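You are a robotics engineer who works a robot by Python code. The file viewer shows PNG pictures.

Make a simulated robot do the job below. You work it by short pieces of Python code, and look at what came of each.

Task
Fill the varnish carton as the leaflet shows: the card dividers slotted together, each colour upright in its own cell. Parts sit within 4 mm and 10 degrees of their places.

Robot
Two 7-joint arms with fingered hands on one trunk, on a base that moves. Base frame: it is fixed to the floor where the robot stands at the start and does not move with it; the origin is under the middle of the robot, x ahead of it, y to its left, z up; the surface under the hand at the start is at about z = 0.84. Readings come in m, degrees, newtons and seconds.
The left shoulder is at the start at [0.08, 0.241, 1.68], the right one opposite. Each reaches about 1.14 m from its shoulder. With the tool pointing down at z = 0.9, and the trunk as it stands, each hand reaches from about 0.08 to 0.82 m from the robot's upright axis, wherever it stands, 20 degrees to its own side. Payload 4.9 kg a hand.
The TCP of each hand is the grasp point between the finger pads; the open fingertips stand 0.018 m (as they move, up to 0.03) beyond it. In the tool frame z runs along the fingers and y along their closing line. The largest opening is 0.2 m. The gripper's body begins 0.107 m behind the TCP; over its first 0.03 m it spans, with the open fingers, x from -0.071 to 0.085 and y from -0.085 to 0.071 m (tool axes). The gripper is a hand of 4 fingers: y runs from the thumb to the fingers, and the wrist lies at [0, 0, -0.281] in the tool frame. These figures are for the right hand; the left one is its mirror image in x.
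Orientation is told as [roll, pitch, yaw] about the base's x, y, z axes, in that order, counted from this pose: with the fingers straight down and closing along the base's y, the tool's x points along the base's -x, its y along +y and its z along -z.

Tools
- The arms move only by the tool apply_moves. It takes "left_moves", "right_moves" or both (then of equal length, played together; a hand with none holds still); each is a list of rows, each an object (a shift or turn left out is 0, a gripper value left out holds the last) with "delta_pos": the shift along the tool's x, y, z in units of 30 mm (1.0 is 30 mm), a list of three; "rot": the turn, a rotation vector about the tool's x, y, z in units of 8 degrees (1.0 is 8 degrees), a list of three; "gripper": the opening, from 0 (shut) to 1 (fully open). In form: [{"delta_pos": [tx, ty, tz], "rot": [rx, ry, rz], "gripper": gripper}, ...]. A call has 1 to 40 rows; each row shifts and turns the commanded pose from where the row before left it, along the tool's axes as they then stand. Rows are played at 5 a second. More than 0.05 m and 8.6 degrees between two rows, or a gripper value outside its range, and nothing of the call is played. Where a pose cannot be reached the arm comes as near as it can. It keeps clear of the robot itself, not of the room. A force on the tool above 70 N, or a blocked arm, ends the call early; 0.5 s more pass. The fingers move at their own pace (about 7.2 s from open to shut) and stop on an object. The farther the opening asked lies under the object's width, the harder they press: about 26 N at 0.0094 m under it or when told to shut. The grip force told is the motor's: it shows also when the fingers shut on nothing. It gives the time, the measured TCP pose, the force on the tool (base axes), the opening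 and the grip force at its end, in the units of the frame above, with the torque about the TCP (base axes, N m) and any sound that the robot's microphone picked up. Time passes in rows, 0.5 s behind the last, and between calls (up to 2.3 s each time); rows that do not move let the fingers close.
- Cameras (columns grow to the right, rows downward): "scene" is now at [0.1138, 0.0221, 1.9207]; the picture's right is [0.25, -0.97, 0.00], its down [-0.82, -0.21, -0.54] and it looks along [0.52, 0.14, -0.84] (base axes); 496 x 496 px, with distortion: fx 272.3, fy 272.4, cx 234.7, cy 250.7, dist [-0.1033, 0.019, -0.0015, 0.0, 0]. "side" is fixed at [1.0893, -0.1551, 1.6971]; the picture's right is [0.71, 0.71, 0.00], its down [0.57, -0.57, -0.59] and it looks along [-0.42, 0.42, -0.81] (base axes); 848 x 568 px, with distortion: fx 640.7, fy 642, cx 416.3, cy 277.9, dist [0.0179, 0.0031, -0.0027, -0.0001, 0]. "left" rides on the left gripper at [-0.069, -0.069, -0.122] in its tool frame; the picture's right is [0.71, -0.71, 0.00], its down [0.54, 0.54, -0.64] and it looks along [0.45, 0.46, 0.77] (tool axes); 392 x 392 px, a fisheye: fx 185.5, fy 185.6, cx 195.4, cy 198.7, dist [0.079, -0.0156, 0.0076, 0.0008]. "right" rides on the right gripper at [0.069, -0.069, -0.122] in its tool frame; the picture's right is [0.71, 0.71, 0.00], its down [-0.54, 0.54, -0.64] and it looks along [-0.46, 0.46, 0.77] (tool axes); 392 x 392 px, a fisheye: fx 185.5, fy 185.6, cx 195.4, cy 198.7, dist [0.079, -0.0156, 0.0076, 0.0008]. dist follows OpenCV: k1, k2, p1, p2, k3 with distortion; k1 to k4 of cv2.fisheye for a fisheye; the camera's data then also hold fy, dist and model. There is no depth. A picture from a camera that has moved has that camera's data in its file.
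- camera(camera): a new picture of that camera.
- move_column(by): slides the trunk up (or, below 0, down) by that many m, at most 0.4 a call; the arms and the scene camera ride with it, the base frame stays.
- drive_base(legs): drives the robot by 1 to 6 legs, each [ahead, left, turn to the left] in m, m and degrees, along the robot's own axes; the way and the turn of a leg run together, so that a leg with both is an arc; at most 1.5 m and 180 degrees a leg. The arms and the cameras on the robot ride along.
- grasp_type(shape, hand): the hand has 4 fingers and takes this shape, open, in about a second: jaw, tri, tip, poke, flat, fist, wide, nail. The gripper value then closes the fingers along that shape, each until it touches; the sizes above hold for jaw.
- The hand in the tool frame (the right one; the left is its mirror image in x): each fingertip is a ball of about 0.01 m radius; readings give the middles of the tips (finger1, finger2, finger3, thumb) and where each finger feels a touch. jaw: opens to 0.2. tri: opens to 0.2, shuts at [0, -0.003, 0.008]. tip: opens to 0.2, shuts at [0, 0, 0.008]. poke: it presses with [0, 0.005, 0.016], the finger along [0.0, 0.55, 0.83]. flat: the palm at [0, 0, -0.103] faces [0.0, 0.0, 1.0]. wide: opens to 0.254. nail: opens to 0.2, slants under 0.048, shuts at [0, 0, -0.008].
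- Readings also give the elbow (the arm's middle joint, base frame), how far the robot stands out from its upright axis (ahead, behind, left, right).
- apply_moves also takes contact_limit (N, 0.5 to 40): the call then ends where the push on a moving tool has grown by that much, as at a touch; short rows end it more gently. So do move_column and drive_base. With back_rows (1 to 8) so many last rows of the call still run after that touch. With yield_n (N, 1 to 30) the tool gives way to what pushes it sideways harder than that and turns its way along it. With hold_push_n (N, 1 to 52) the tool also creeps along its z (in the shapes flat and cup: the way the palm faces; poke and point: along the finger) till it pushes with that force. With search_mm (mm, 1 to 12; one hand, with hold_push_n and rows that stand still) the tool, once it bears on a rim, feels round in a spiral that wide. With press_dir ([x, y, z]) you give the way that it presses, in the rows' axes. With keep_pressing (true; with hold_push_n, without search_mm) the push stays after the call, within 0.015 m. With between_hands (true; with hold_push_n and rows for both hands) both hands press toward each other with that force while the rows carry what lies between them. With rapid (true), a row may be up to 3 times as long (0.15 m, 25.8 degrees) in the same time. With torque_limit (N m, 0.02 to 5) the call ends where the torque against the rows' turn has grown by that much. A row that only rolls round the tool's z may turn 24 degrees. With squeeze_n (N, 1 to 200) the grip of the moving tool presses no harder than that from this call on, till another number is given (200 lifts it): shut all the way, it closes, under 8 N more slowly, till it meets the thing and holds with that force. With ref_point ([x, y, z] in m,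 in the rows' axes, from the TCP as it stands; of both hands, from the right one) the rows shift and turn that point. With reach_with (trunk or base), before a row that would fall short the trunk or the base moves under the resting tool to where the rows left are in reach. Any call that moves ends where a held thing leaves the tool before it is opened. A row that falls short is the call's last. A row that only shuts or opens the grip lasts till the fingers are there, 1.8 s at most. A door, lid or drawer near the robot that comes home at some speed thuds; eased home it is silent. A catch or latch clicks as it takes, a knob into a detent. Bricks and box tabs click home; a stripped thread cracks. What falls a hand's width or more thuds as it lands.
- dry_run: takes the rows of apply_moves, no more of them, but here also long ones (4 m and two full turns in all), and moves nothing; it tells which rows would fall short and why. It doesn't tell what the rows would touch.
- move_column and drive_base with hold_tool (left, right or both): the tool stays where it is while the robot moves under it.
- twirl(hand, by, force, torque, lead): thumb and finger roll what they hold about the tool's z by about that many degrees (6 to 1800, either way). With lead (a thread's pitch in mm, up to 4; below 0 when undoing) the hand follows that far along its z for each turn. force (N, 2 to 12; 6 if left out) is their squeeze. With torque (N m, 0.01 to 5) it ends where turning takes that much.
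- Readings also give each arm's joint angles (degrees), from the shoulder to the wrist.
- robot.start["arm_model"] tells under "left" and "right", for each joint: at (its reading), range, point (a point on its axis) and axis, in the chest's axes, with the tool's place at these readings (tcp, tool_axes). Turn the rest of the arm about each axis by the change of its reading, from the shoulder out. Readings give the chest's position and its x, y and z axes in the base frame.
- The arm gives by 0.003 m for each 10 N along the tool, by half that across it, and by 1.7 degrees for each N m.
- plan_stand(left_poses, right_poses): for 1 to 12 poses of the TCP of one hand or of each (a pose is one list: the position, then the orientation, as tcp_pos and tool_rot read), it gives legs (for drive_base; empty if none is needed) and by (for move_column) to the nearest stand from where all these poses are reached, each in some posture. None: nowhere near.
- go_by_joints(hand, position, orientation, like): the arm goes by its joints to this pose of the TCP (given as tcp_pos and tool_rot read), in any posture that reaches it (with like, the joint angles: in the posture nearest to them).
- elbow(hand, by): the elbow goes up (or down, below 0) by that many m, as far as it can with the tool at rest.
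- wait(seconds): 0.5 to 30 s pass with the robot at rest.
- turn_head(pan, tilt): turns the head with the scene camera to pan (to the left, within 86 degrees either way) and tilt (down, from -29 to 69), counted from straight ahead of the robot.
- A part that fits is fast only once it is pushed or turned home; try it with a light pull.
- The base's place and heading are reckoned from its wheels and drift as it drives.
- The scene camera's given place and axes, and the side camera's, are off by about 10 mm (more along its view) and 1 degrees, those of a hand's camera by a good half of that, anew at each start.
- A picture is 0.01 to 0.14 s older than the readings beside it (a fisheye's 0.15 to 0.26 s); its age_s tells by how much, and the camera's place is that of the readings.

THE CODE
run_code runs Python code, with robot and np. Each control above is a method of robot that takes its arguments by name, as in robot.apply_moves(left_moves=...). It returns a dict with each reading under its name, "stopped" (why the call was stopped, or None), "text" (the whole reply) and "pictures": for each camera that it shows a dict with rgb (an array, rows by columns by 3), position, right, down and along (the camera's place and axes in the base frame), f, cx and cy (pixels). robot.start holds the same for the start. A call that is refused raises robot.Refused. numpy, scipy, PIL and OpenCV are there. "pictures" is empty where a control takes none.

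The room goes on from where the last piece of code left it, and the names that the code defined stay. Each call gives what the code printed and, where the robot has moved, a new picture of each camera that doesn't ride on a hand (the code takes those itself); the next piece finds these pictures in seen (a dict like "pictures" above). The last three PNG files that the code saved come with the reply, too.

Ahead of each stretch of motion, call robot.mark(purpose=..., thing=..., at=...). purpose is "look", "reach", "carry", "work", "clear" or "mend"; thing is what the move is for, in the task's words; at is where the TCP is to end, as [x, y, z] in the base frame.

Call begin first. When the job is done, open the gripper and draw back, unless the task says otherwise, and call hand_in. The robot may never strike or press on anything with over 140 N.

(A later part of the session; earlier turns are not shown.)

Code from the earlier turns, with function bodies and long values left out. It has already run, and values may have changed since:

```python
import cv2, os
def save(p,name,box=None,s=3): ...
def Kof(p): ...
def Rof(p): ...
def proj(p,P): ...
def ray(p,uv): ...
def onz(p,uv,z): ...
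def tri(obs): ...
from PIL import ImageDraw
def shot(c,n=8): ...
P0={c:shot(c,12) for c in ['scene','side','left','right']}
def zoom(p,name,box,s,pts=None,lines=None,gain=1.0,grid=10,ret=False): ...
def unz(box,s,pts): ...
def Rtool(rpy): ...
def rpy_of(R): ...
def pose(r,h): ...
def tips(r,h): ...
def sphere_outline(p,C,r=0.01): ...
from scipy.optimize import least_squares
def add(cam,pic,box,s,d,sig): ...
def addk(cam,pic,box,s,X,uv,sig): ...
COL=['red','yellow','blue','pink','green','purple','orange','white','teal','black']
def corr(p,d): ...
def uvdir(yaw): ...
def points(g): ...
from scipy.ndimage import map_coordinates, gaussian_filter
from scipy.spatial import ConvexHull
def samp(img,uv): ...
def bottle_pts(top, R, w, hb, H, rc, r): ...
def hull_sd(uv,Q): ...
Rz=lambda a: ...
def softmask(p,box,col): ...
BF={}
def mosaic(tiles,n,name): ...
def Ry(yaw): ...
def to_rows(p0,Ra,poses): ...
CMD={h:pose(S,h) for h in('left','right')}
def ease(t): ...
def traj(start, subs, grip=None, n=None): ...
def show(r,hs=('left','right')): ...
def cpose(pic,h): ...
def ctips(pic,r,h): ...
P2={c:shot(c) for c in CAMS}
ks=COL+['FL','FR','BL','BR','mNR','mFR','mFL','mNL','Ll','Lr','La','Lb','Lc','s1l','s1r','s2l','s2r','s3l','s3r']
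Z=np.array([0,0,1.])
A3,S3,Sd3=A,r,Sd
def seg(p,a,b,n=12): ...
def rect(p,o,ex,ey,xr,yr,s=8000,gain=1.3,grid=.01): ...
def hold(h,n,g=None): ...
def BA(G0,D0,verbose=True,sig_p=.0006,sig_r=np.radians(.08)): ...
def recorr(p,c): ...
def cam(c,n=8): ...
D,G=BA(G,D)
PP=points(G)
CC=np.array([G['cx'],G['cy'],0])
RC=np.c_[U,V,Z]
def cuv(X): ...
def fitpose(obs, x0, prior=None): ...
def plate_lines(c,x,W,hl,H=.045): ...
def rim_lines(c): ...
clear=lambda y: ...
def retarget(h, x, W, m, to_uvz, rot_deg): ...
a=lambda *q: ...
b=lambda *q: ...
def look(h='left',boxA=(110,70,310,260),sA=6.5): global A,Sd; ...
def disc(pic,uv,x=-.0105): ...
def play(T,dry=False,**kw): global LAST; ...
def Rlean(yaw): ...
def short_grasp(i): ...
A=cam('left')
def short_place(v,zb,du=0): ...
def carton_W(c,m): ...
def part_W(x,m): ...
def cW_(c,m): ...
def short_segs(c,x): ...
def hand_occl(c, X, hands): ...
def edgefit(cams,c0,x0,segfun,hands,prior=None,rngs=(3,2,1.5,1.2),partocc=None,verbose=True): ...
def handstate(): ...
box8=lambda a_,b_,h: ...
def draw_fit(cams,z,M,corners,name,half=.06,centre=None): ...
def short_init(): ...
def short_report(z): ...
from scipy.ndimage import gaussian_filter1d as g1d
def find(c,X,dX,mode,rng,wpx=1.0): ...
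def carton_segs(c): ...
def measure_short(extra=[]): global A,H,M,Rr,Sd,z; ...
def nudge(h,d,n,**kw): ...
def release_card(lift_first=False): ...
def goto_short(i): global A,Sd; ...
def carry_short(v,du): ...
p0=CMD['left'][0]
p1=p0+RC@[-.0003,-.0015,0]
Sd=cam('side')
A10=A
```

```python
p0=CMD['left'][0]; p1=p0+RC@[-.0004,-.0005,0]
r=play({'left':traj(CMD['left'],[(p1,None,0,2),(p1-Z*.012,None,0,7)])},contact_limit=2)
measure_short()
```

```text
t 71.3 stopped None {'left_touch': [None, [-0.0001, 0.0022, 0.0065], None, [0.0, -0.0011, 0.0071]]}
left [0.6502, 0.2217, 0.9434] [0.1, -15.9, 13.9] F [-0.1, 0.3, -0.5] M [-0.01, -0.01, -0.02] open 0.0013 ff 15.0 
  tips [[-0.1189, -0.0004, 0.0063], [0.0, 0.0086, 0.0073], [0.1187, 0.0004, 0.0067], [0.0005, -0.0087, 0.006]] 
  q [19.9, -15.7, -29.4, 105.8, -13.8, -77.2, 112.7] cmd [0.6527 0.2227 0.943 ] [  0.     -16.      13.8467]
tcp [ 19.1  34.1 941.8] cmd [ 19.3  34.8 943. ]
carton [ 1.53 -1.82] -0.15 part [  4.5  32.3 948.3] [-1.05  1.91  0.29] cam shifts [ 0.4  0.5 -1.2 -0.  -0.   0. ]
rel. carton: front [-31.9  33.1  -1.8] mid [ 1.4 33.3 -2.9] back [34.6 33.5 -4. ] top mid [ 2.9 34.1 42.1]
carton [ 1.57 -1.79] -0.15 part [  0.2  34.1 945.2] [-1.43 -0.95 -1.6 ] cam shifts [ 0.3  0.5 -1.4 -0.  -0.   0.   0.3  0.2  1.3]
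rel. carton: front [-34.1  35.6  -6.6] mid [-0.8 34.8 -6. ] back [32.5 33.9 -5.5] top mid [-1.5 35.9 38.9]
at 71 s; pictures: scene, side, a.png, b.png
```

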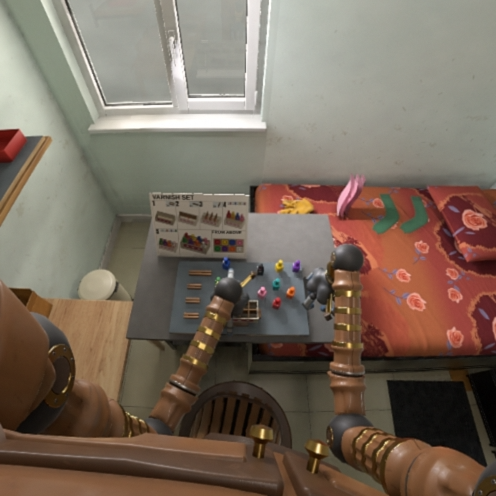

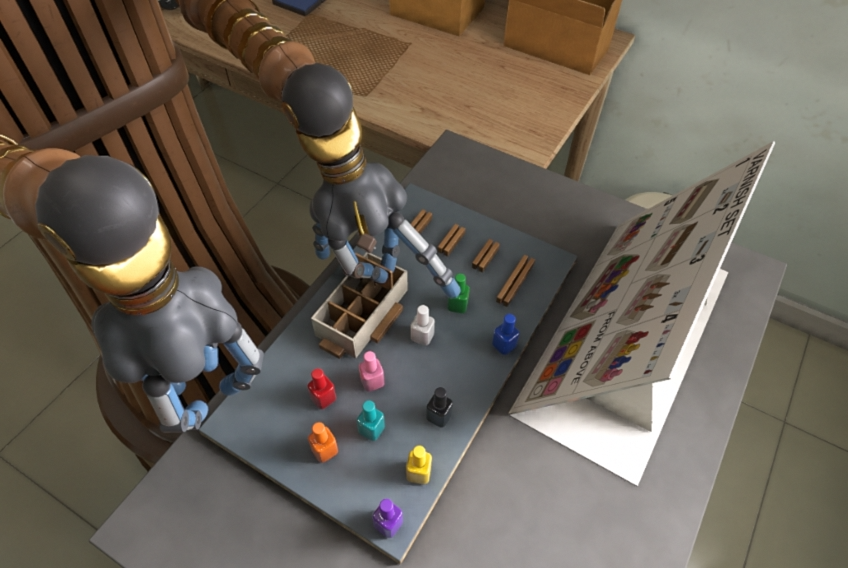

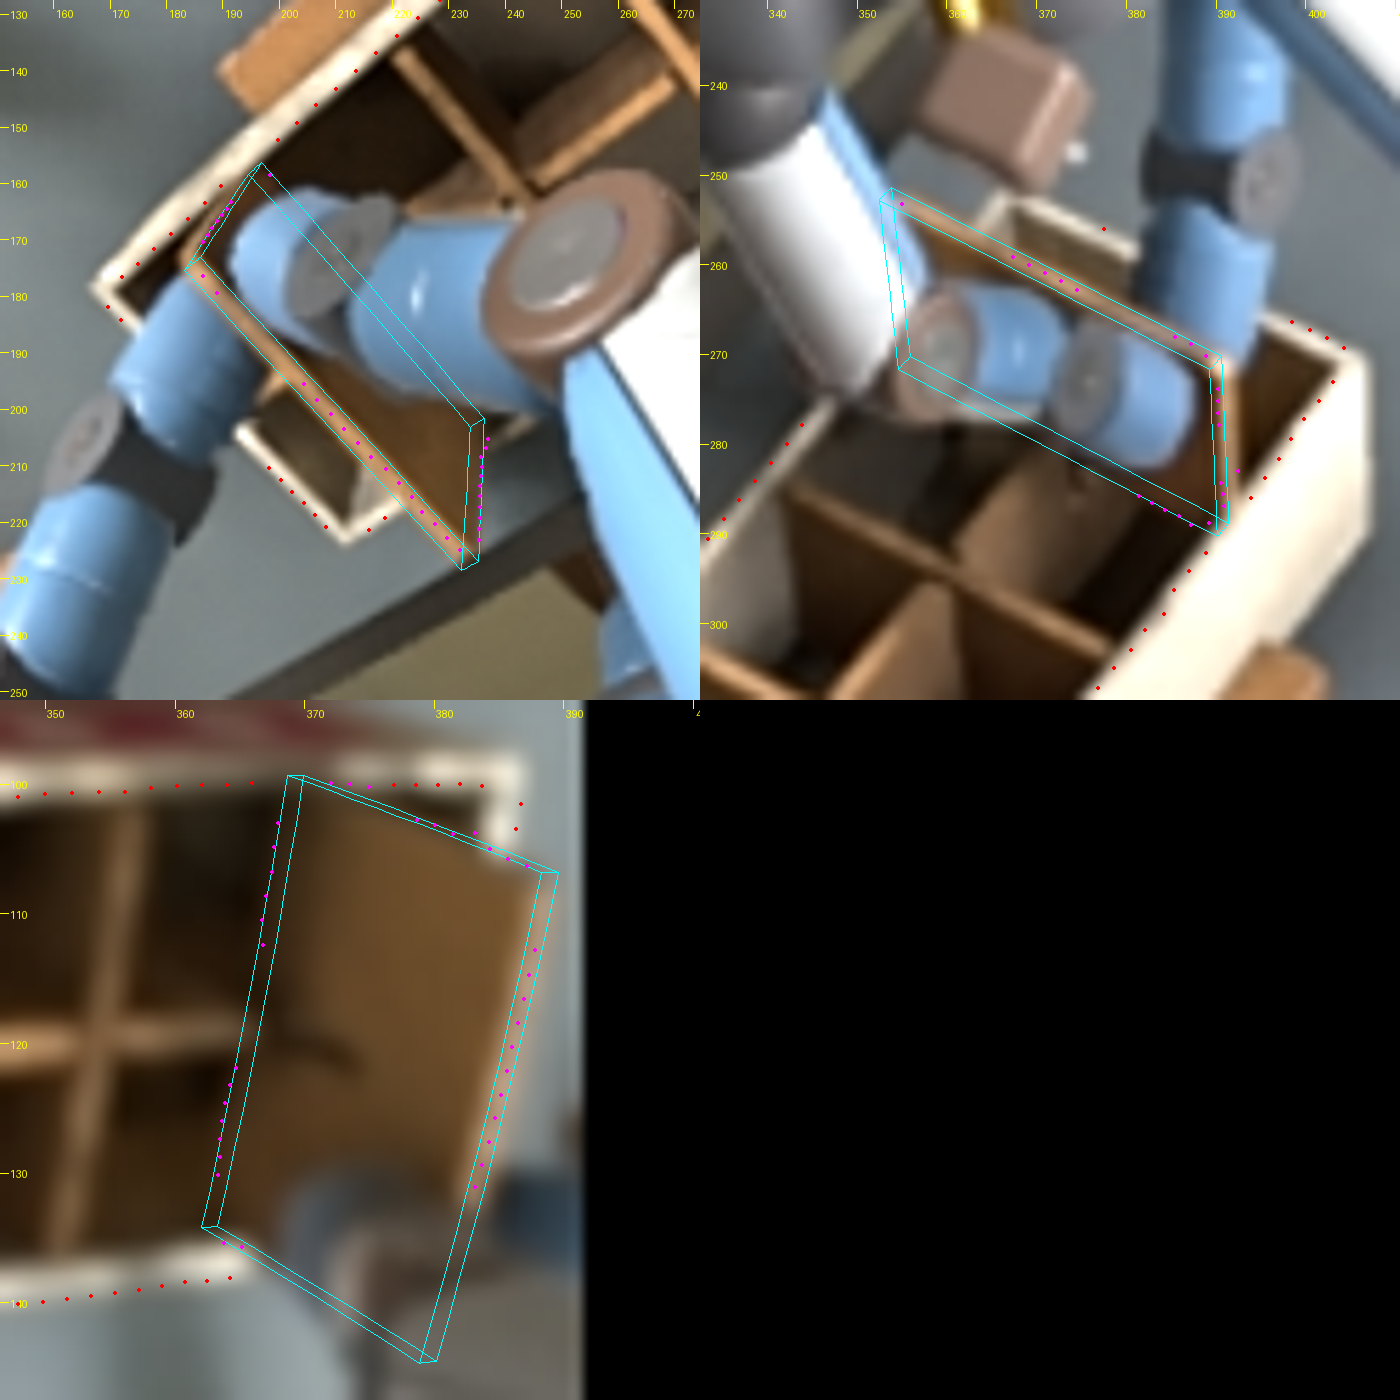

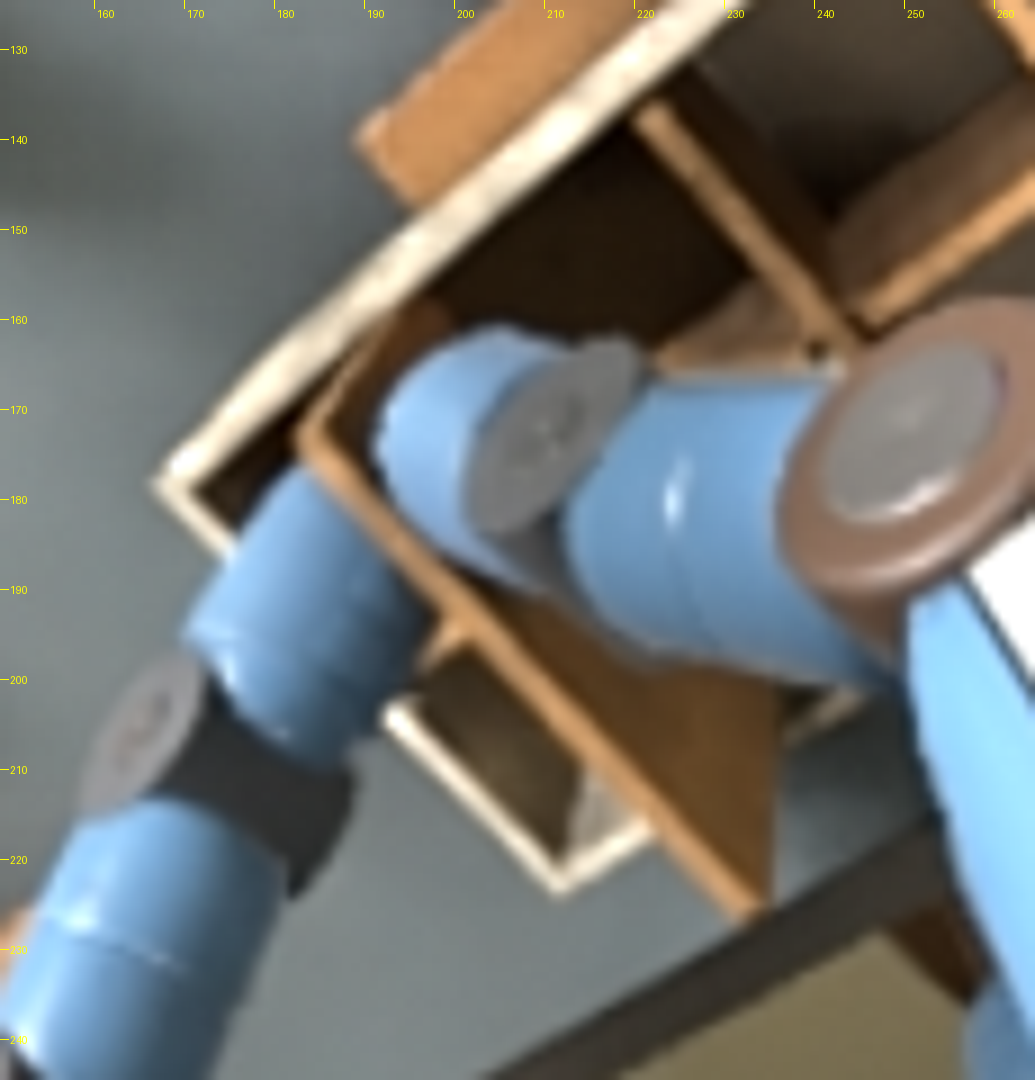

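```python
p0=CMD['left'][0]; p1=p0+RC@[-.0002,-.0005,0]
r=play({'left':traj(CMD['left'],[(p1,None,0,5),(p1-Z*.0345,None,0,10)])},contact_limit=3)
Sd=cam('side'); zoom(Sd,'c.png',(290,220,450,370),6,gain=1.2)
assert CMD['left'][0][2]<.912
release_card(True); look(boxA=(110,70,310,260))
```

```text
t 73.6 stopped None {'left_touch': [None, [0.0002, 0.0019, 0.007], None, [-0.0001, -0.0006, 0.0066]]}
left [0.6517, 0.2227, 0.9077] [0.1, -15.9, 13.9] F [-0.5, -0.4, -0.7] M [-0.02, 0.0, -0.02] open 0.0013 ff 14.4 
  tips [[-0.1189, -0.0004, 0.0063], [0.0, 0.0086, 0.0073], [0.1187, 0.0004, 0.0067], [0.0005, -0.0087, 0.006]] 
  q [20.0, -15.1, -29.2, 100.6, -13.7, -72.6, 113.5] cmd [0.6526 0.2222 0.9085] [  0.     -16.      13.8467]
t 75.3 stopped None {}
left [0.6513, 0.2219, 0.9383] [0.1, -15.9, 13.9] F [-0.9, -0.1, -0.7] M [0.0, -0.01, -0.05] open 0.006 ff 0.0 
  tips [[-0.1189, -0.0004, 0.0063], [-0.0002, 0.0105, 0.0075], [0.1187, 0.0004, 0.0067], [0.0004, -0.0115, 0.007]] 
  q [19.8, -15.8, -29.3, 105.2, -13.8, -76.6, 112.7] cmd [0.6526 0.2222 0.9385] [  0.     -16.      13.8467]
tcp uvz [ 18.2  33.7 937.4] [  0.0716 -15.7676  13.8878] cmd [ 19.1  34.3 938.5]
at 76 s; pictures: scene, side, c.png, a.png, b.png
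```

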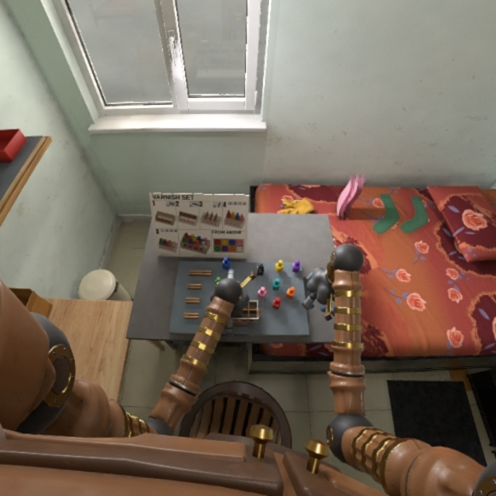

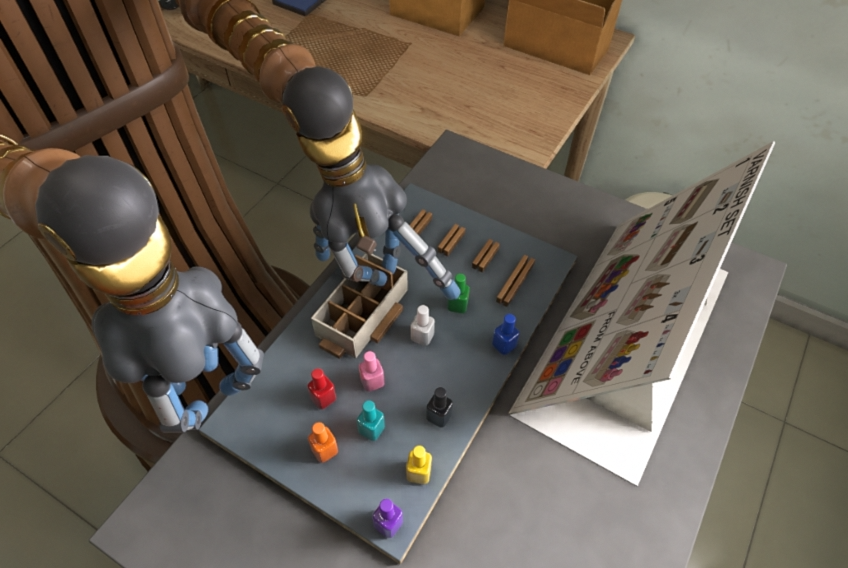

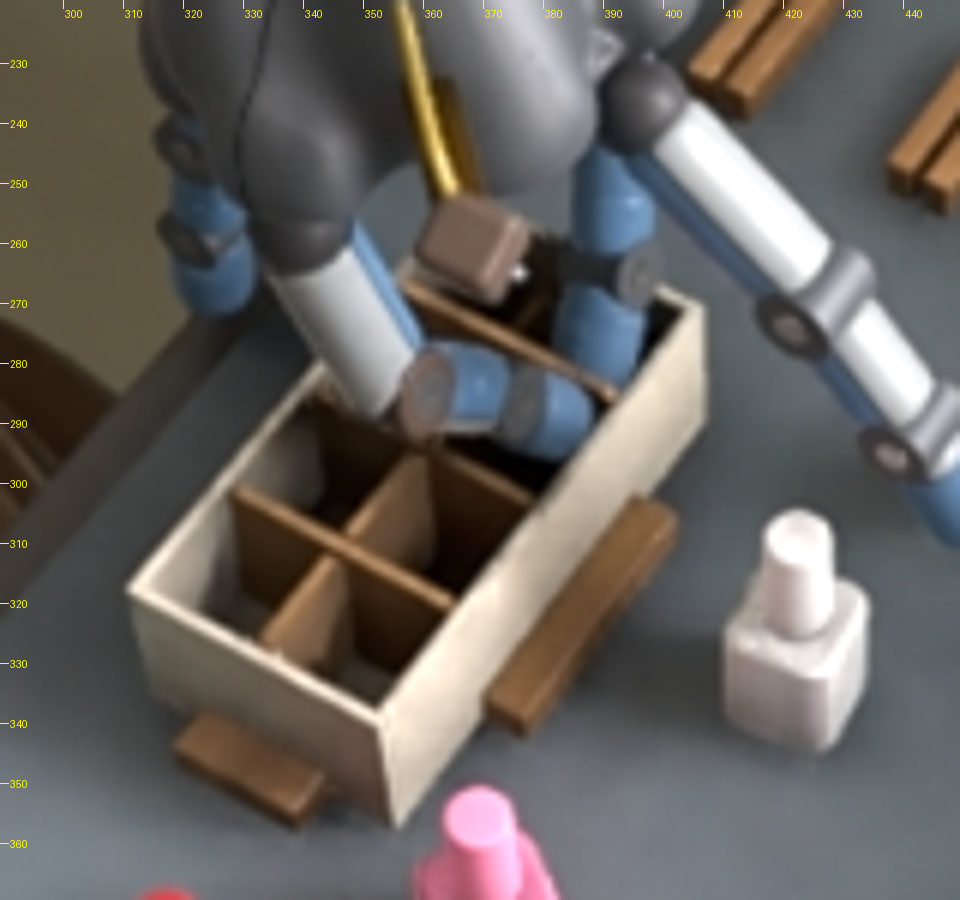

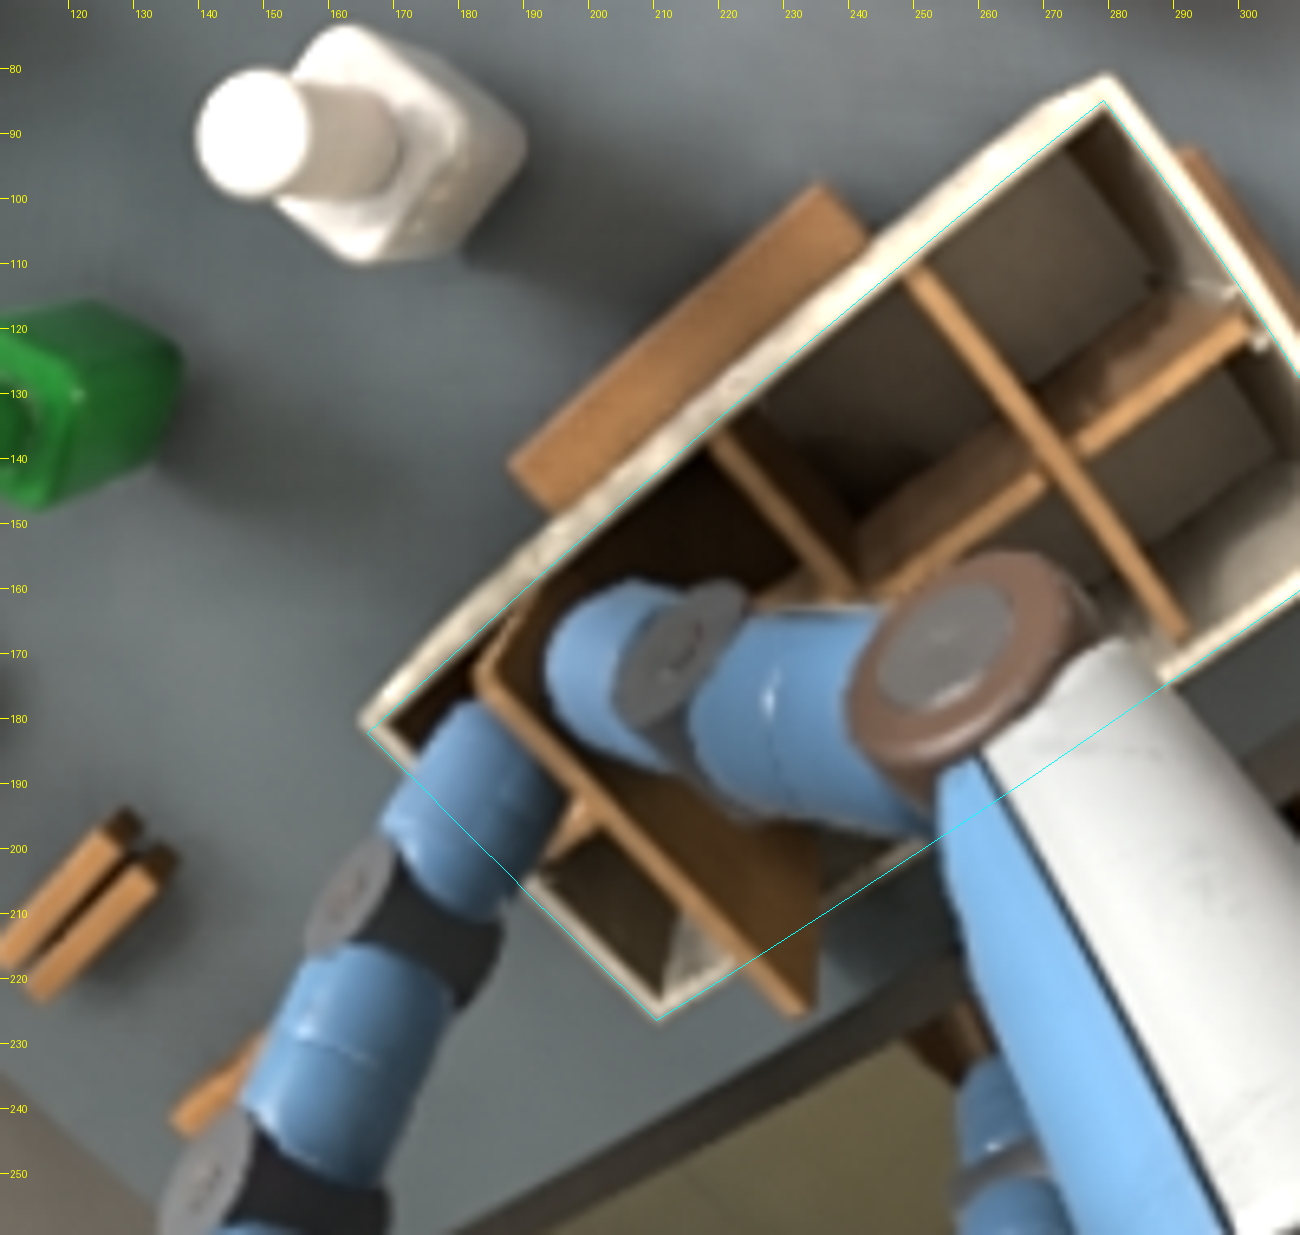

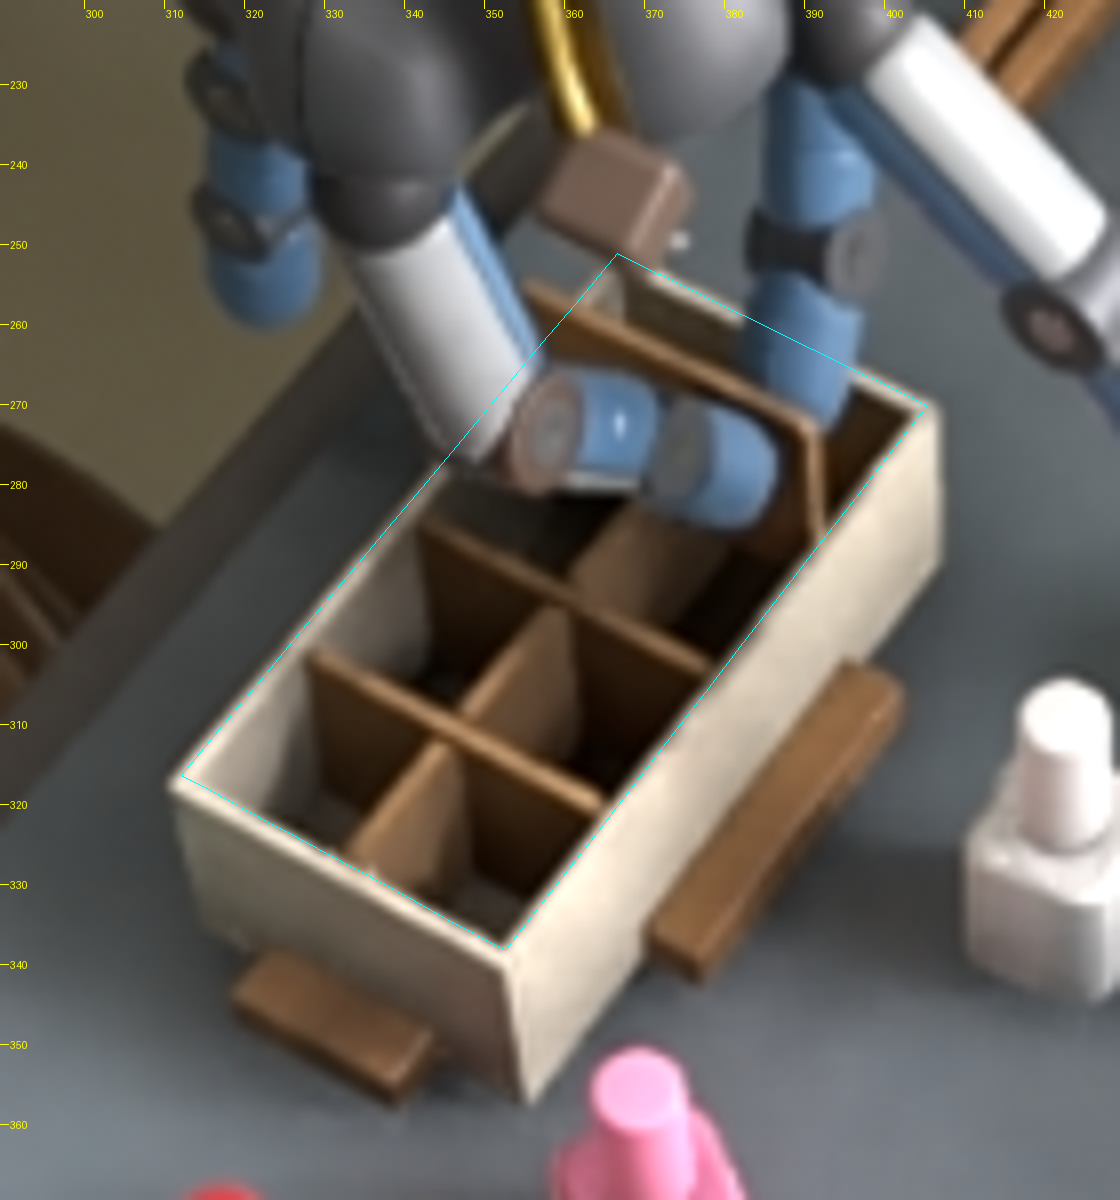

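```python
A11=A
p0=CMD['left'][0]; q=np.r_[p0[:2],.9115]
robot.mark(purpose='mend',thing='short card divider',at=q.tolist())
r=play({'left':traj(CMD['left'],[(q,None,0,8)])},contact_limit=3)
robot.mark(purpose='clear',thing='short card divider',at=(q+Z*.025).tolist())
r=play({'left':hold('left',2,.055)})
look()
```

```text
t 77.6 stopped None {}
left [0.6502, 0.2232, 0.9093] [0.1, -15.9, 13.9] F [0.0, 0.8, 0.6] M [-0.04, 0.01, 0.03] open 0.006 ff 0.1 
  tips [[-0.1189, -0.0004, 0.0063], [-0.0002, 0.0105, 0.0075], [0.1187, 0.0004, 0.0067], [0.0004, -0.0115, 0.007]] 
  q [19.9, -15.2, -29.1, 100.9, -13.7, -72.9, 113.4] cmd [0.6526 0.2222 0.9115] [  0.     -16.      13.8467]
t 78.8 stopped None {}
left [0.6502, 0.2227, 0.9097] [0.1, -15.9, 13.9] F [-0.6, -0.2, -0.2] M [-0.01, 0.0, 0.01] open 0.01 ff 0.0 
  tips [[-0.1441, 0.0002, -0.0117], [0.0001, 0.0147, 0.0076], [0.1441, -0.0005, -0.0123], [0.0002, -0.0149, 0.0084]] 
  q [19.9, -15.2, -29.1, 101.0, -13.7, -72.9, 113.5] cmd [0.6526 0.2222 0.9115] [  0.     -16.      13.8467]
tcp uvz [ 19.8  34.  910.7] [  0.0873 -15.891   13.8526] cmd [ 19.1  34.3 911.5]
at 79 s; pictures: scene, side, a.png, b.png
```

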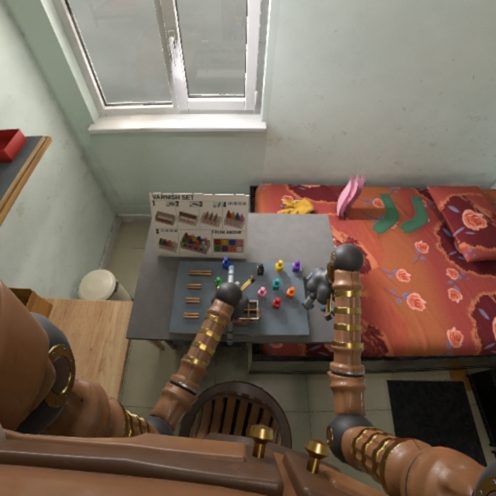

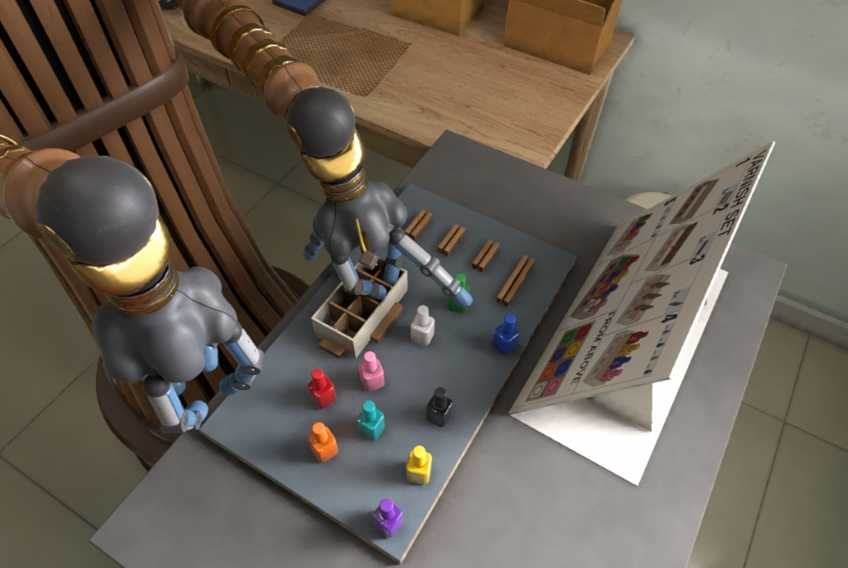

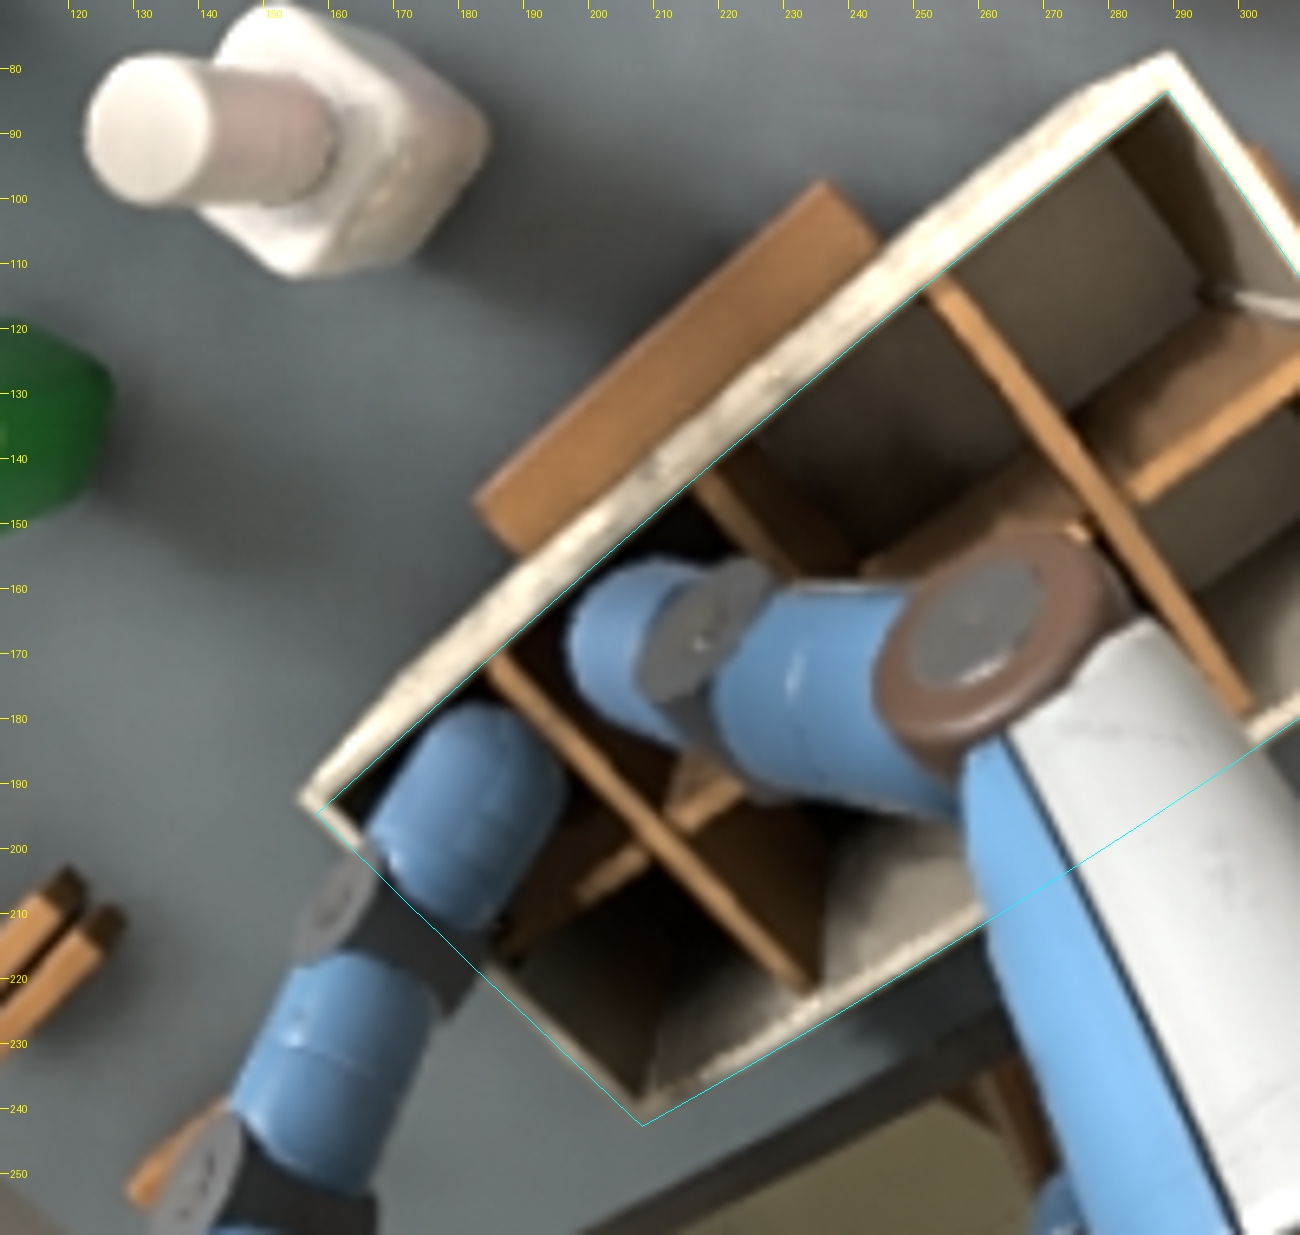

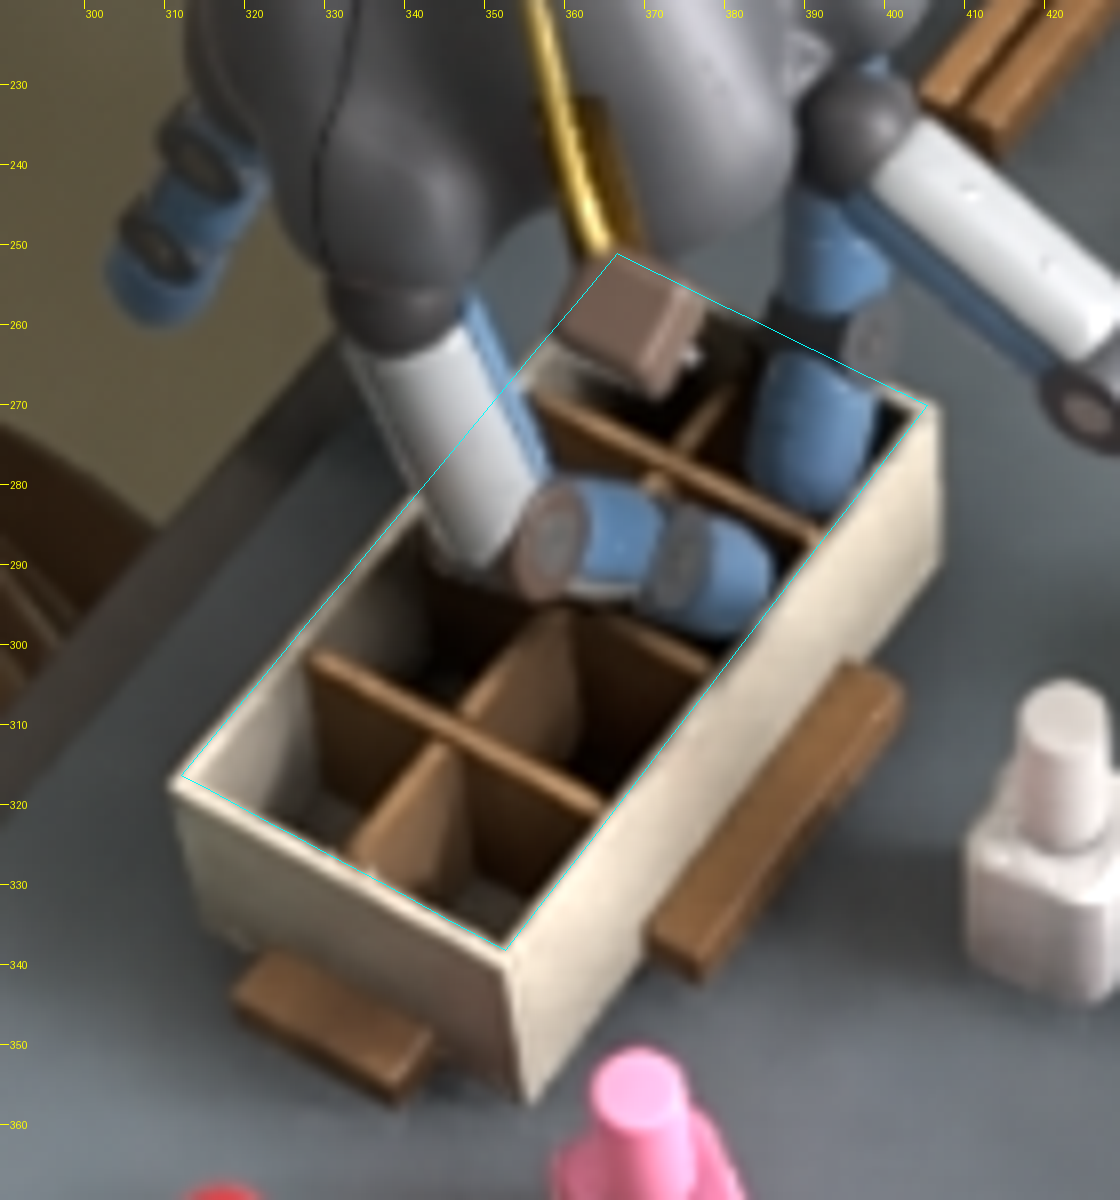

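```python
A12=A
BW,BHB,BH,BRC,BR_=.0292,.041,.0736,.005,.008
def bottle_model(): return bottle_pts(np.zeros(3),np.eye(3),BW,BHB,BH,BRC,BR_)
CHR={'red':(200,20,30),'yellow':(230,200,20),'blue':(20,40,150),'pink':(235,110,160),'green':(30,130,40),'purple':(120,40,170),'orange':(240,100,15),'white':(255,235,225)}
def contour(c,x,sh=0,step=2.0):
    out=[]; parts=bottle_model(); uvs=[proj(c,part_W(x,m)+sh) for m in parts]
    for i,(m,uv) in enumerate(zip(parts,uvs)):
        h=ConvexHull(uv).vertices; h=np.r_[h,h[0]]; d=np.r_[0,np.cumsum(np.linalg.norm(np.diff(uv[h],axis=0),axis=1))]
        s=np.arange(0,d[-1],step); mm=np.stack([np.interp(s,d,m[h][:,k]) for k in range(3)],1)
        j=np.clip(np.searchsorted(d,s,side='right')-1,0,len(h)-2); t=uv[h][j+1]-uv[h][j]; t/=np.linalg.norm(t,axis=1)[:,None]
        n=np.c_[t[:,1],-t[:,0]]; q=proj(c,part_W(x,mm)+sh); k=hull_sd(uvs[1-i],q)[0]>1.5
        out.append((mm[k],q[k],n[k]))
    return [np.concatenate(k) for k in zip(*out)]
def find_b(c,uv,n,col,rng):
    s=np.arange(-rng-4,rng+4.01,.1); pts=uv[:,None]+s[None,:,None]*n[:,None]
    if 'sm' not in c: c['sm']=gaussian_filter(c['rgbf'],(.4,.4,0))
    I=cv2.remap(c['sm'],pts[...,0].astype(np.float32),pts[...,1].astype(np.float32),cv2.INTER_CUBIC)
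    w=np.array(CHR[col],float)
    if col!='white': w-=w.mean()
    if col in('red','pink'): w=np.array([.6,-1,.4])
    if col=='yellow': w=np.array([0,1,-1.])
    w/=np.linalg.norm(w)
    sc_=-g1d(I@w,6,axis=1,order=1)*10
    ok=np.abs(s)<=rng; sc_=sc_[:,ok]; j=sc_.argmax(1)
    return uv+s[ok][j][:,None]*n,(j>0)&(j<ok.sum()-1)&(sc_.max(1)>3)
def bfit(cams,col,x0,handsl,c0=None,sig=(.003,.003,.003,4,4,5),camsig=.0007,rngs=(4,3,2,1.5),zmin=None,name='a.png',tiles=None):
    nc=len(cams); x0=np.array(x0,float); zz=np.r_[c0 if c0 is not None else np.zeros(3),x0,np.zeros(3*nc)]; cc0=zz[:3].copy()
    def Xw(z,kind,m,i): return (cW_(z[:3],m) if kind=='c' else part_W(z[3:9],m))+z[9+3*i:12+3*i]
    for rng in rngs:
        M=[]
        for i,c in enumerate(cams):
            sh=zz[9+3*i:12+3*i]; hands=handsl[i]
            m,uv,n=contour(c,zz[3:9],sh); q,good=find_b(c,uv,n,col,rng); X=part_W(zz[3:9],m)+sh
            good&=~hand_occl(c,X,hands)&(q.min(1)>3)&(q[:,0]<c['rgbf'].shape[1]-4)
            if zmin: good&=X[:,2]>zmin
            if good.any(): M.append((i,'p',m[good],q[good],n[good]))
            if c0 is not None:
                for kind,a_,b_,mode,k in carton_segs(c):
                    m=np.linspace(a_,b_,k); X=Xw(zz,'c',m,i); dX=(X[-1]-X[0])/np.linalg.norm(X[-1]-X[0])
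                    q,nn,good,_=find(c,X,dX,mode,rng); good&=~hand_occl(c,X,hands)&(q.min(1)>3)&(q[:,0]<c['rgbf'].shape[1]-4)
                    for pts in bottle_model(): good&=hull_sd(proj(c,part_W(zz[3:9],pts)),proj(c,X))[0]>1.5
                    for xb in PLACED.values(): good&=hull_sd(proj(c,part_W(xb,bottle_model()[1])),proj(c,X))[0]>2
                    if good.any(): M.append((i,'c',m[good],q[good],nn[good]))
        def rs(z):
            e=np.concatenate([((proj(cams[i],Xw(z,k,m,i))-q)*n).sum(1)/.5 for i,k,m,q,n in M]); e=np.sign(e)*np.sqrt(np.log1p(e*e))
            pr=[z[9+3*i:12+3*i]/(.00002 if c['model']!='fisheye' else camsig) for i,c in enumerate(cams)]
            return np.concatenate([e]+pr+[(z[3:9]-x0)/np.array(sig),(z[:3]-cc0)/[.002,.002,1]])
        zz=least_squares(rs,zz,x_scale=np.r_[.001,.001,1,[.001]*3,[1]*3,[.001]*3*nc]).x
    print(col,'top',np.round(zz[3:6]*1000,1),'rot',np.round(zz[6:9],1),'carton',np.round(zz[:2]*1000,1),round(zz[2],2),'shifts',np.round(zz[9:]*1000,1),'n',[len(m[2]) for m in M if m[1]=='p'])
    T=[] if tiles is None else tiles
    for i,c in enumerate(cams):
        sh=zz[9+3*i:12+3*i]; c_=part_W(zz[3:9],[0,0,-.045]); u0=proj(c,c_)[0]
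        rr=int((.055 if tiles is None else .036)*c['f']/np.linalg.norm(c_-c['position'])); bx=(int(u0[0])-rr,int(u0[1])-rr,int(u0[0])+rr,int(u0[1])+rr); sc_=(350 if tiles is None else 140)/rr
        L=[hull_sd(proj(c,part_W(zz[3:9],m)+sh),np.zeros((1,2)))[1] for m in bottle_model()]
        im=zoom(c,None,bx,sc_,lines=L,gain=1.4,ret=True,grid=10 if tiles is None else 0); d=ImageDraw.Draw(im)
        for m in M:
            if m[0]==i:
                for q in (m[3]-bx[:2]+.5)*sc_: d.ellipse([q[0]-1.5,q[1]-1.5,q[0]+1.5,q[1]+1.5],fill=(0,255,0) if m[1]=='p' else (255,0,0))
        T.append(im)
    if tiles is None: mosaic(T,2,name)
    return zz
PLACED={}; BX={}; tiles=[]
S0c=recorr(P0['side'],'side')
extra={'white':[A11,A10],'green':[A10,recorr(A3['raw'],'left')],'blue':[recorr(P2['left'],'left'),recorr(A3['raw'],'left')]}
ltips=[[-0.1461,0,-0.0132],[0,0.02,0.008],[0.1457,0,-0.0135],[0,-0.02,0.008]]
for col in COL[:8]:
    x0=np.r_[(PP[col]-CC)@RC,0,0,(BF[col][2]-13.6+45)%90-45]
    cams=[S0c]+extra.get(col,[])
    BX[col]=bfit(cams,col,x0,[[]]+[[('left',cpose(c['raw'],'left'),ltips)] for c in cams[1:]],sig=(.003,.003,.0001,.01,.01,10),rngs=(2,2,1.5),tiles=tiles)[3:9]
mosaic(tiles,5,'a.png')
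```

```text
red top [  35.9 -152.1  929.7] rot [ -0.   -0.  -19.6] carton [0. 0.] 0.0 shifts [ 0. -0.  0.] n [45]
yellow top [ 207.7 -174.2  929.7] rot [-0.  -0.  22.5] carton [0. 0.] 0.0 shifts [ 0. -0.  0.] n [50]
blue top [216.7  60.9 929.6] rot [  0.   0. -20.] carton [0. 0.] 0.0 shifts [ 0.  -0.  -0.   0.6  0.5  0.3 -0.8  1.3 -0.6] n [50, 45, 71]
pink top [ 80.7 -93.5 929.7] rot [  0.   -0.  -37.8] carton [0. 0.] 0.0 shifts [ 0. -0.  0.] n [49]
green top [121.9  87.6 929.6] rot [-0.   0.  18.9] carton [0. 0.] 0.0 shifts [ 0.  -0.  -0.  -0.5  1.1 -0.9 -0.2  1.2  0.4] n [51, 78, 80]
purple top [ 208.4 -250.2  929.7] rot [-0.  -0.  -4.4] carton [0. 0.] 0.0 shifts [ 0. -0.  0.] n [42]
orange top [  82.9 -213.5  929.7] rot [ -0.   -0.  -25.6] carton [0. 0.] 0.0 shifts [ 0. -0.  0.] n [46]
white top [103.4   9.8 929.6] rot [-0.   0.   7.3] carton [0. 0.] 0.0 shifts [ 0.  -0.  -0.  -0.7 -1.1 -0.1 -0.8  2.1 -0.3] n [49, 61, 86]
at 79 s; pictures: a.png
```

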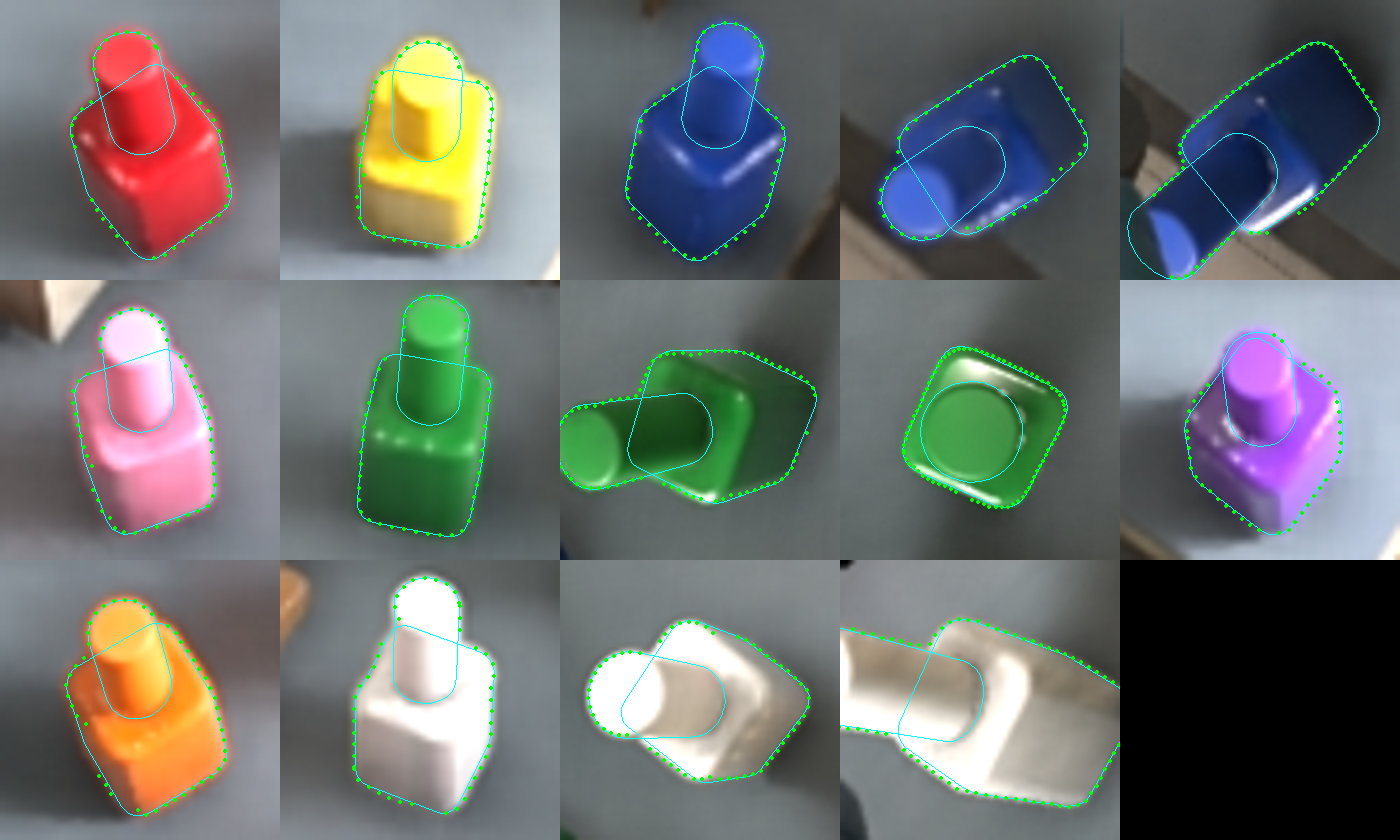

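```python
for c,y in dict(red=-18.3,yellow=22.2,blue=-20.2,pink=-37,green=18.7,purple=-4.3,orange=-24,white=7.4).items(): BX[c][5]=y
PY={'right':G['cyaw']-45,'left':G['cyaw']-135}
def UVZ(u,v,z_): return CC+RC@np.array([u,v,z_])
def bgrasp(h,col,depth=.010): return UVZ(BX[col][0],BX[col][1],G['capz']-depth+.008),PY[h]+BX[col][5]
g,gy=bgrasp('right','red')
robot.mark(purpose='reach',thing='red varnish bottle',at=g.tolist())
p0=CMD['left'][0]
r=play({'left':traj(CMD['left'],[(np.r_[p0[:2],1.01],None,0,8),(UVZ(.15,.29,1.01),-76,3,17)],n=20),
        'right':traj(CMD['right'],[(np.r_[g[:2],1.0],gy,5,11),(g+Z*.025,None,11,9)],{8:.15},n=20)})
Rr=cam('right'); Sd=cam('side'); H=handstate(); Sd13=Sd
zb=bfit([Rr,Sd],'red',BX['red'],[H,H],sig=(.0003,.0003,.0001,.01,.01,5),camsig=.002)
print('tcp',cuv(cpose(Rr['raw'],'right')[0]),cuv(r['right_tcp_pos']),'cmd',cuv(CMD['right'][0]),'by picture',cuv(cpose(Rr['raw'],'right')[0]-zb[9:12]))
zoom(Rr,'b.png',(60,30,392,280),4,gain=1.3,pts=proj(Rr,[PP[k] for k in ks]),lines=[sphere_outline(Rr,c) for c in ctips(Rr['raw'],r,'right')])
zoom(Sd,'c.png',(240,240,430,430),6,gain=1.2,lines=[sphere_outline(Sd,c) for c in ctips(Rr['raw'],r,'right')])
```

```text
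t 83.9 stopped None {}
left [0.7162, 0.5032, 1.0094] [-0.1, -0.1, -75.8] F [0.2, 0.5, -0.2] M [0.0, 0.01, 0.01] open 0.0103 ff 0.0 
  tips [[-0.1462, 0.0004, -0.0131], [0.0001, 0.0147, 0.0076], [0.1454, -0.0005, -0.0135], [0.0002, -0.0149, 0.0084]] 
  q [26.2, 7.1, -5.8, 95.7, 0.7, -102.6, -6.4] cmd [0.7186 0.5018 1.01  ] [  0.   0. -76.]
right [0.7124, 0.0457, 0.9537] [0.0, -0.1, -49.7] F [0.0, -0.6, -0.3] M [0.0, 0.0, -0.01] open 0.0297 ff 0.0 
  tips [[0.0251, -0.0005, 0.008], [-0.0002, 0.0252, 0.0083], [-0.0244, 0.0001, 0.0085], [0.0006, -0.0256, 0.0078]] 
  q [-0.1, 7.8, -27.2, 87.8, 3.4, -94.6, -12.7] cmd [0.7135 0.0452 0.9527] [  0.       0.     -49.4533]
Traceback (most recent call last):
  File "code49", line 12, in <module>
    zb=bfit([Rr,Sd],'red',BX['red'],[H,H],sig=(.0003,.0003,.0001,.01,.01,5),camsig=.002)
  File "code48", line 49, in bfit
    zz=least_squares(rs,zz,x_scale=np.r_[.001,.001,1,[.001]*3,[1]*3,[.001]*3*nc]).x
       ~~~~~~~~~~~~~^^^^^^^^^^^^^^^^^^^^^^^^^^^^^^^^^^^^^^^^^^^^^^^^^^^^^^^^^^^^^
  File "code48", line 46, in rs
    e=np.concatenate([((proj(cams[i],Xw(z,k,m,i))-q)*n).sum(1)/.5 for i,k,m,q,n in M]); e=np.sign(e)*np.sqrt(np.log1p(e*e))
ValueError: need at least one array to concatenate
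at 84 s; pictures: scene, side
```

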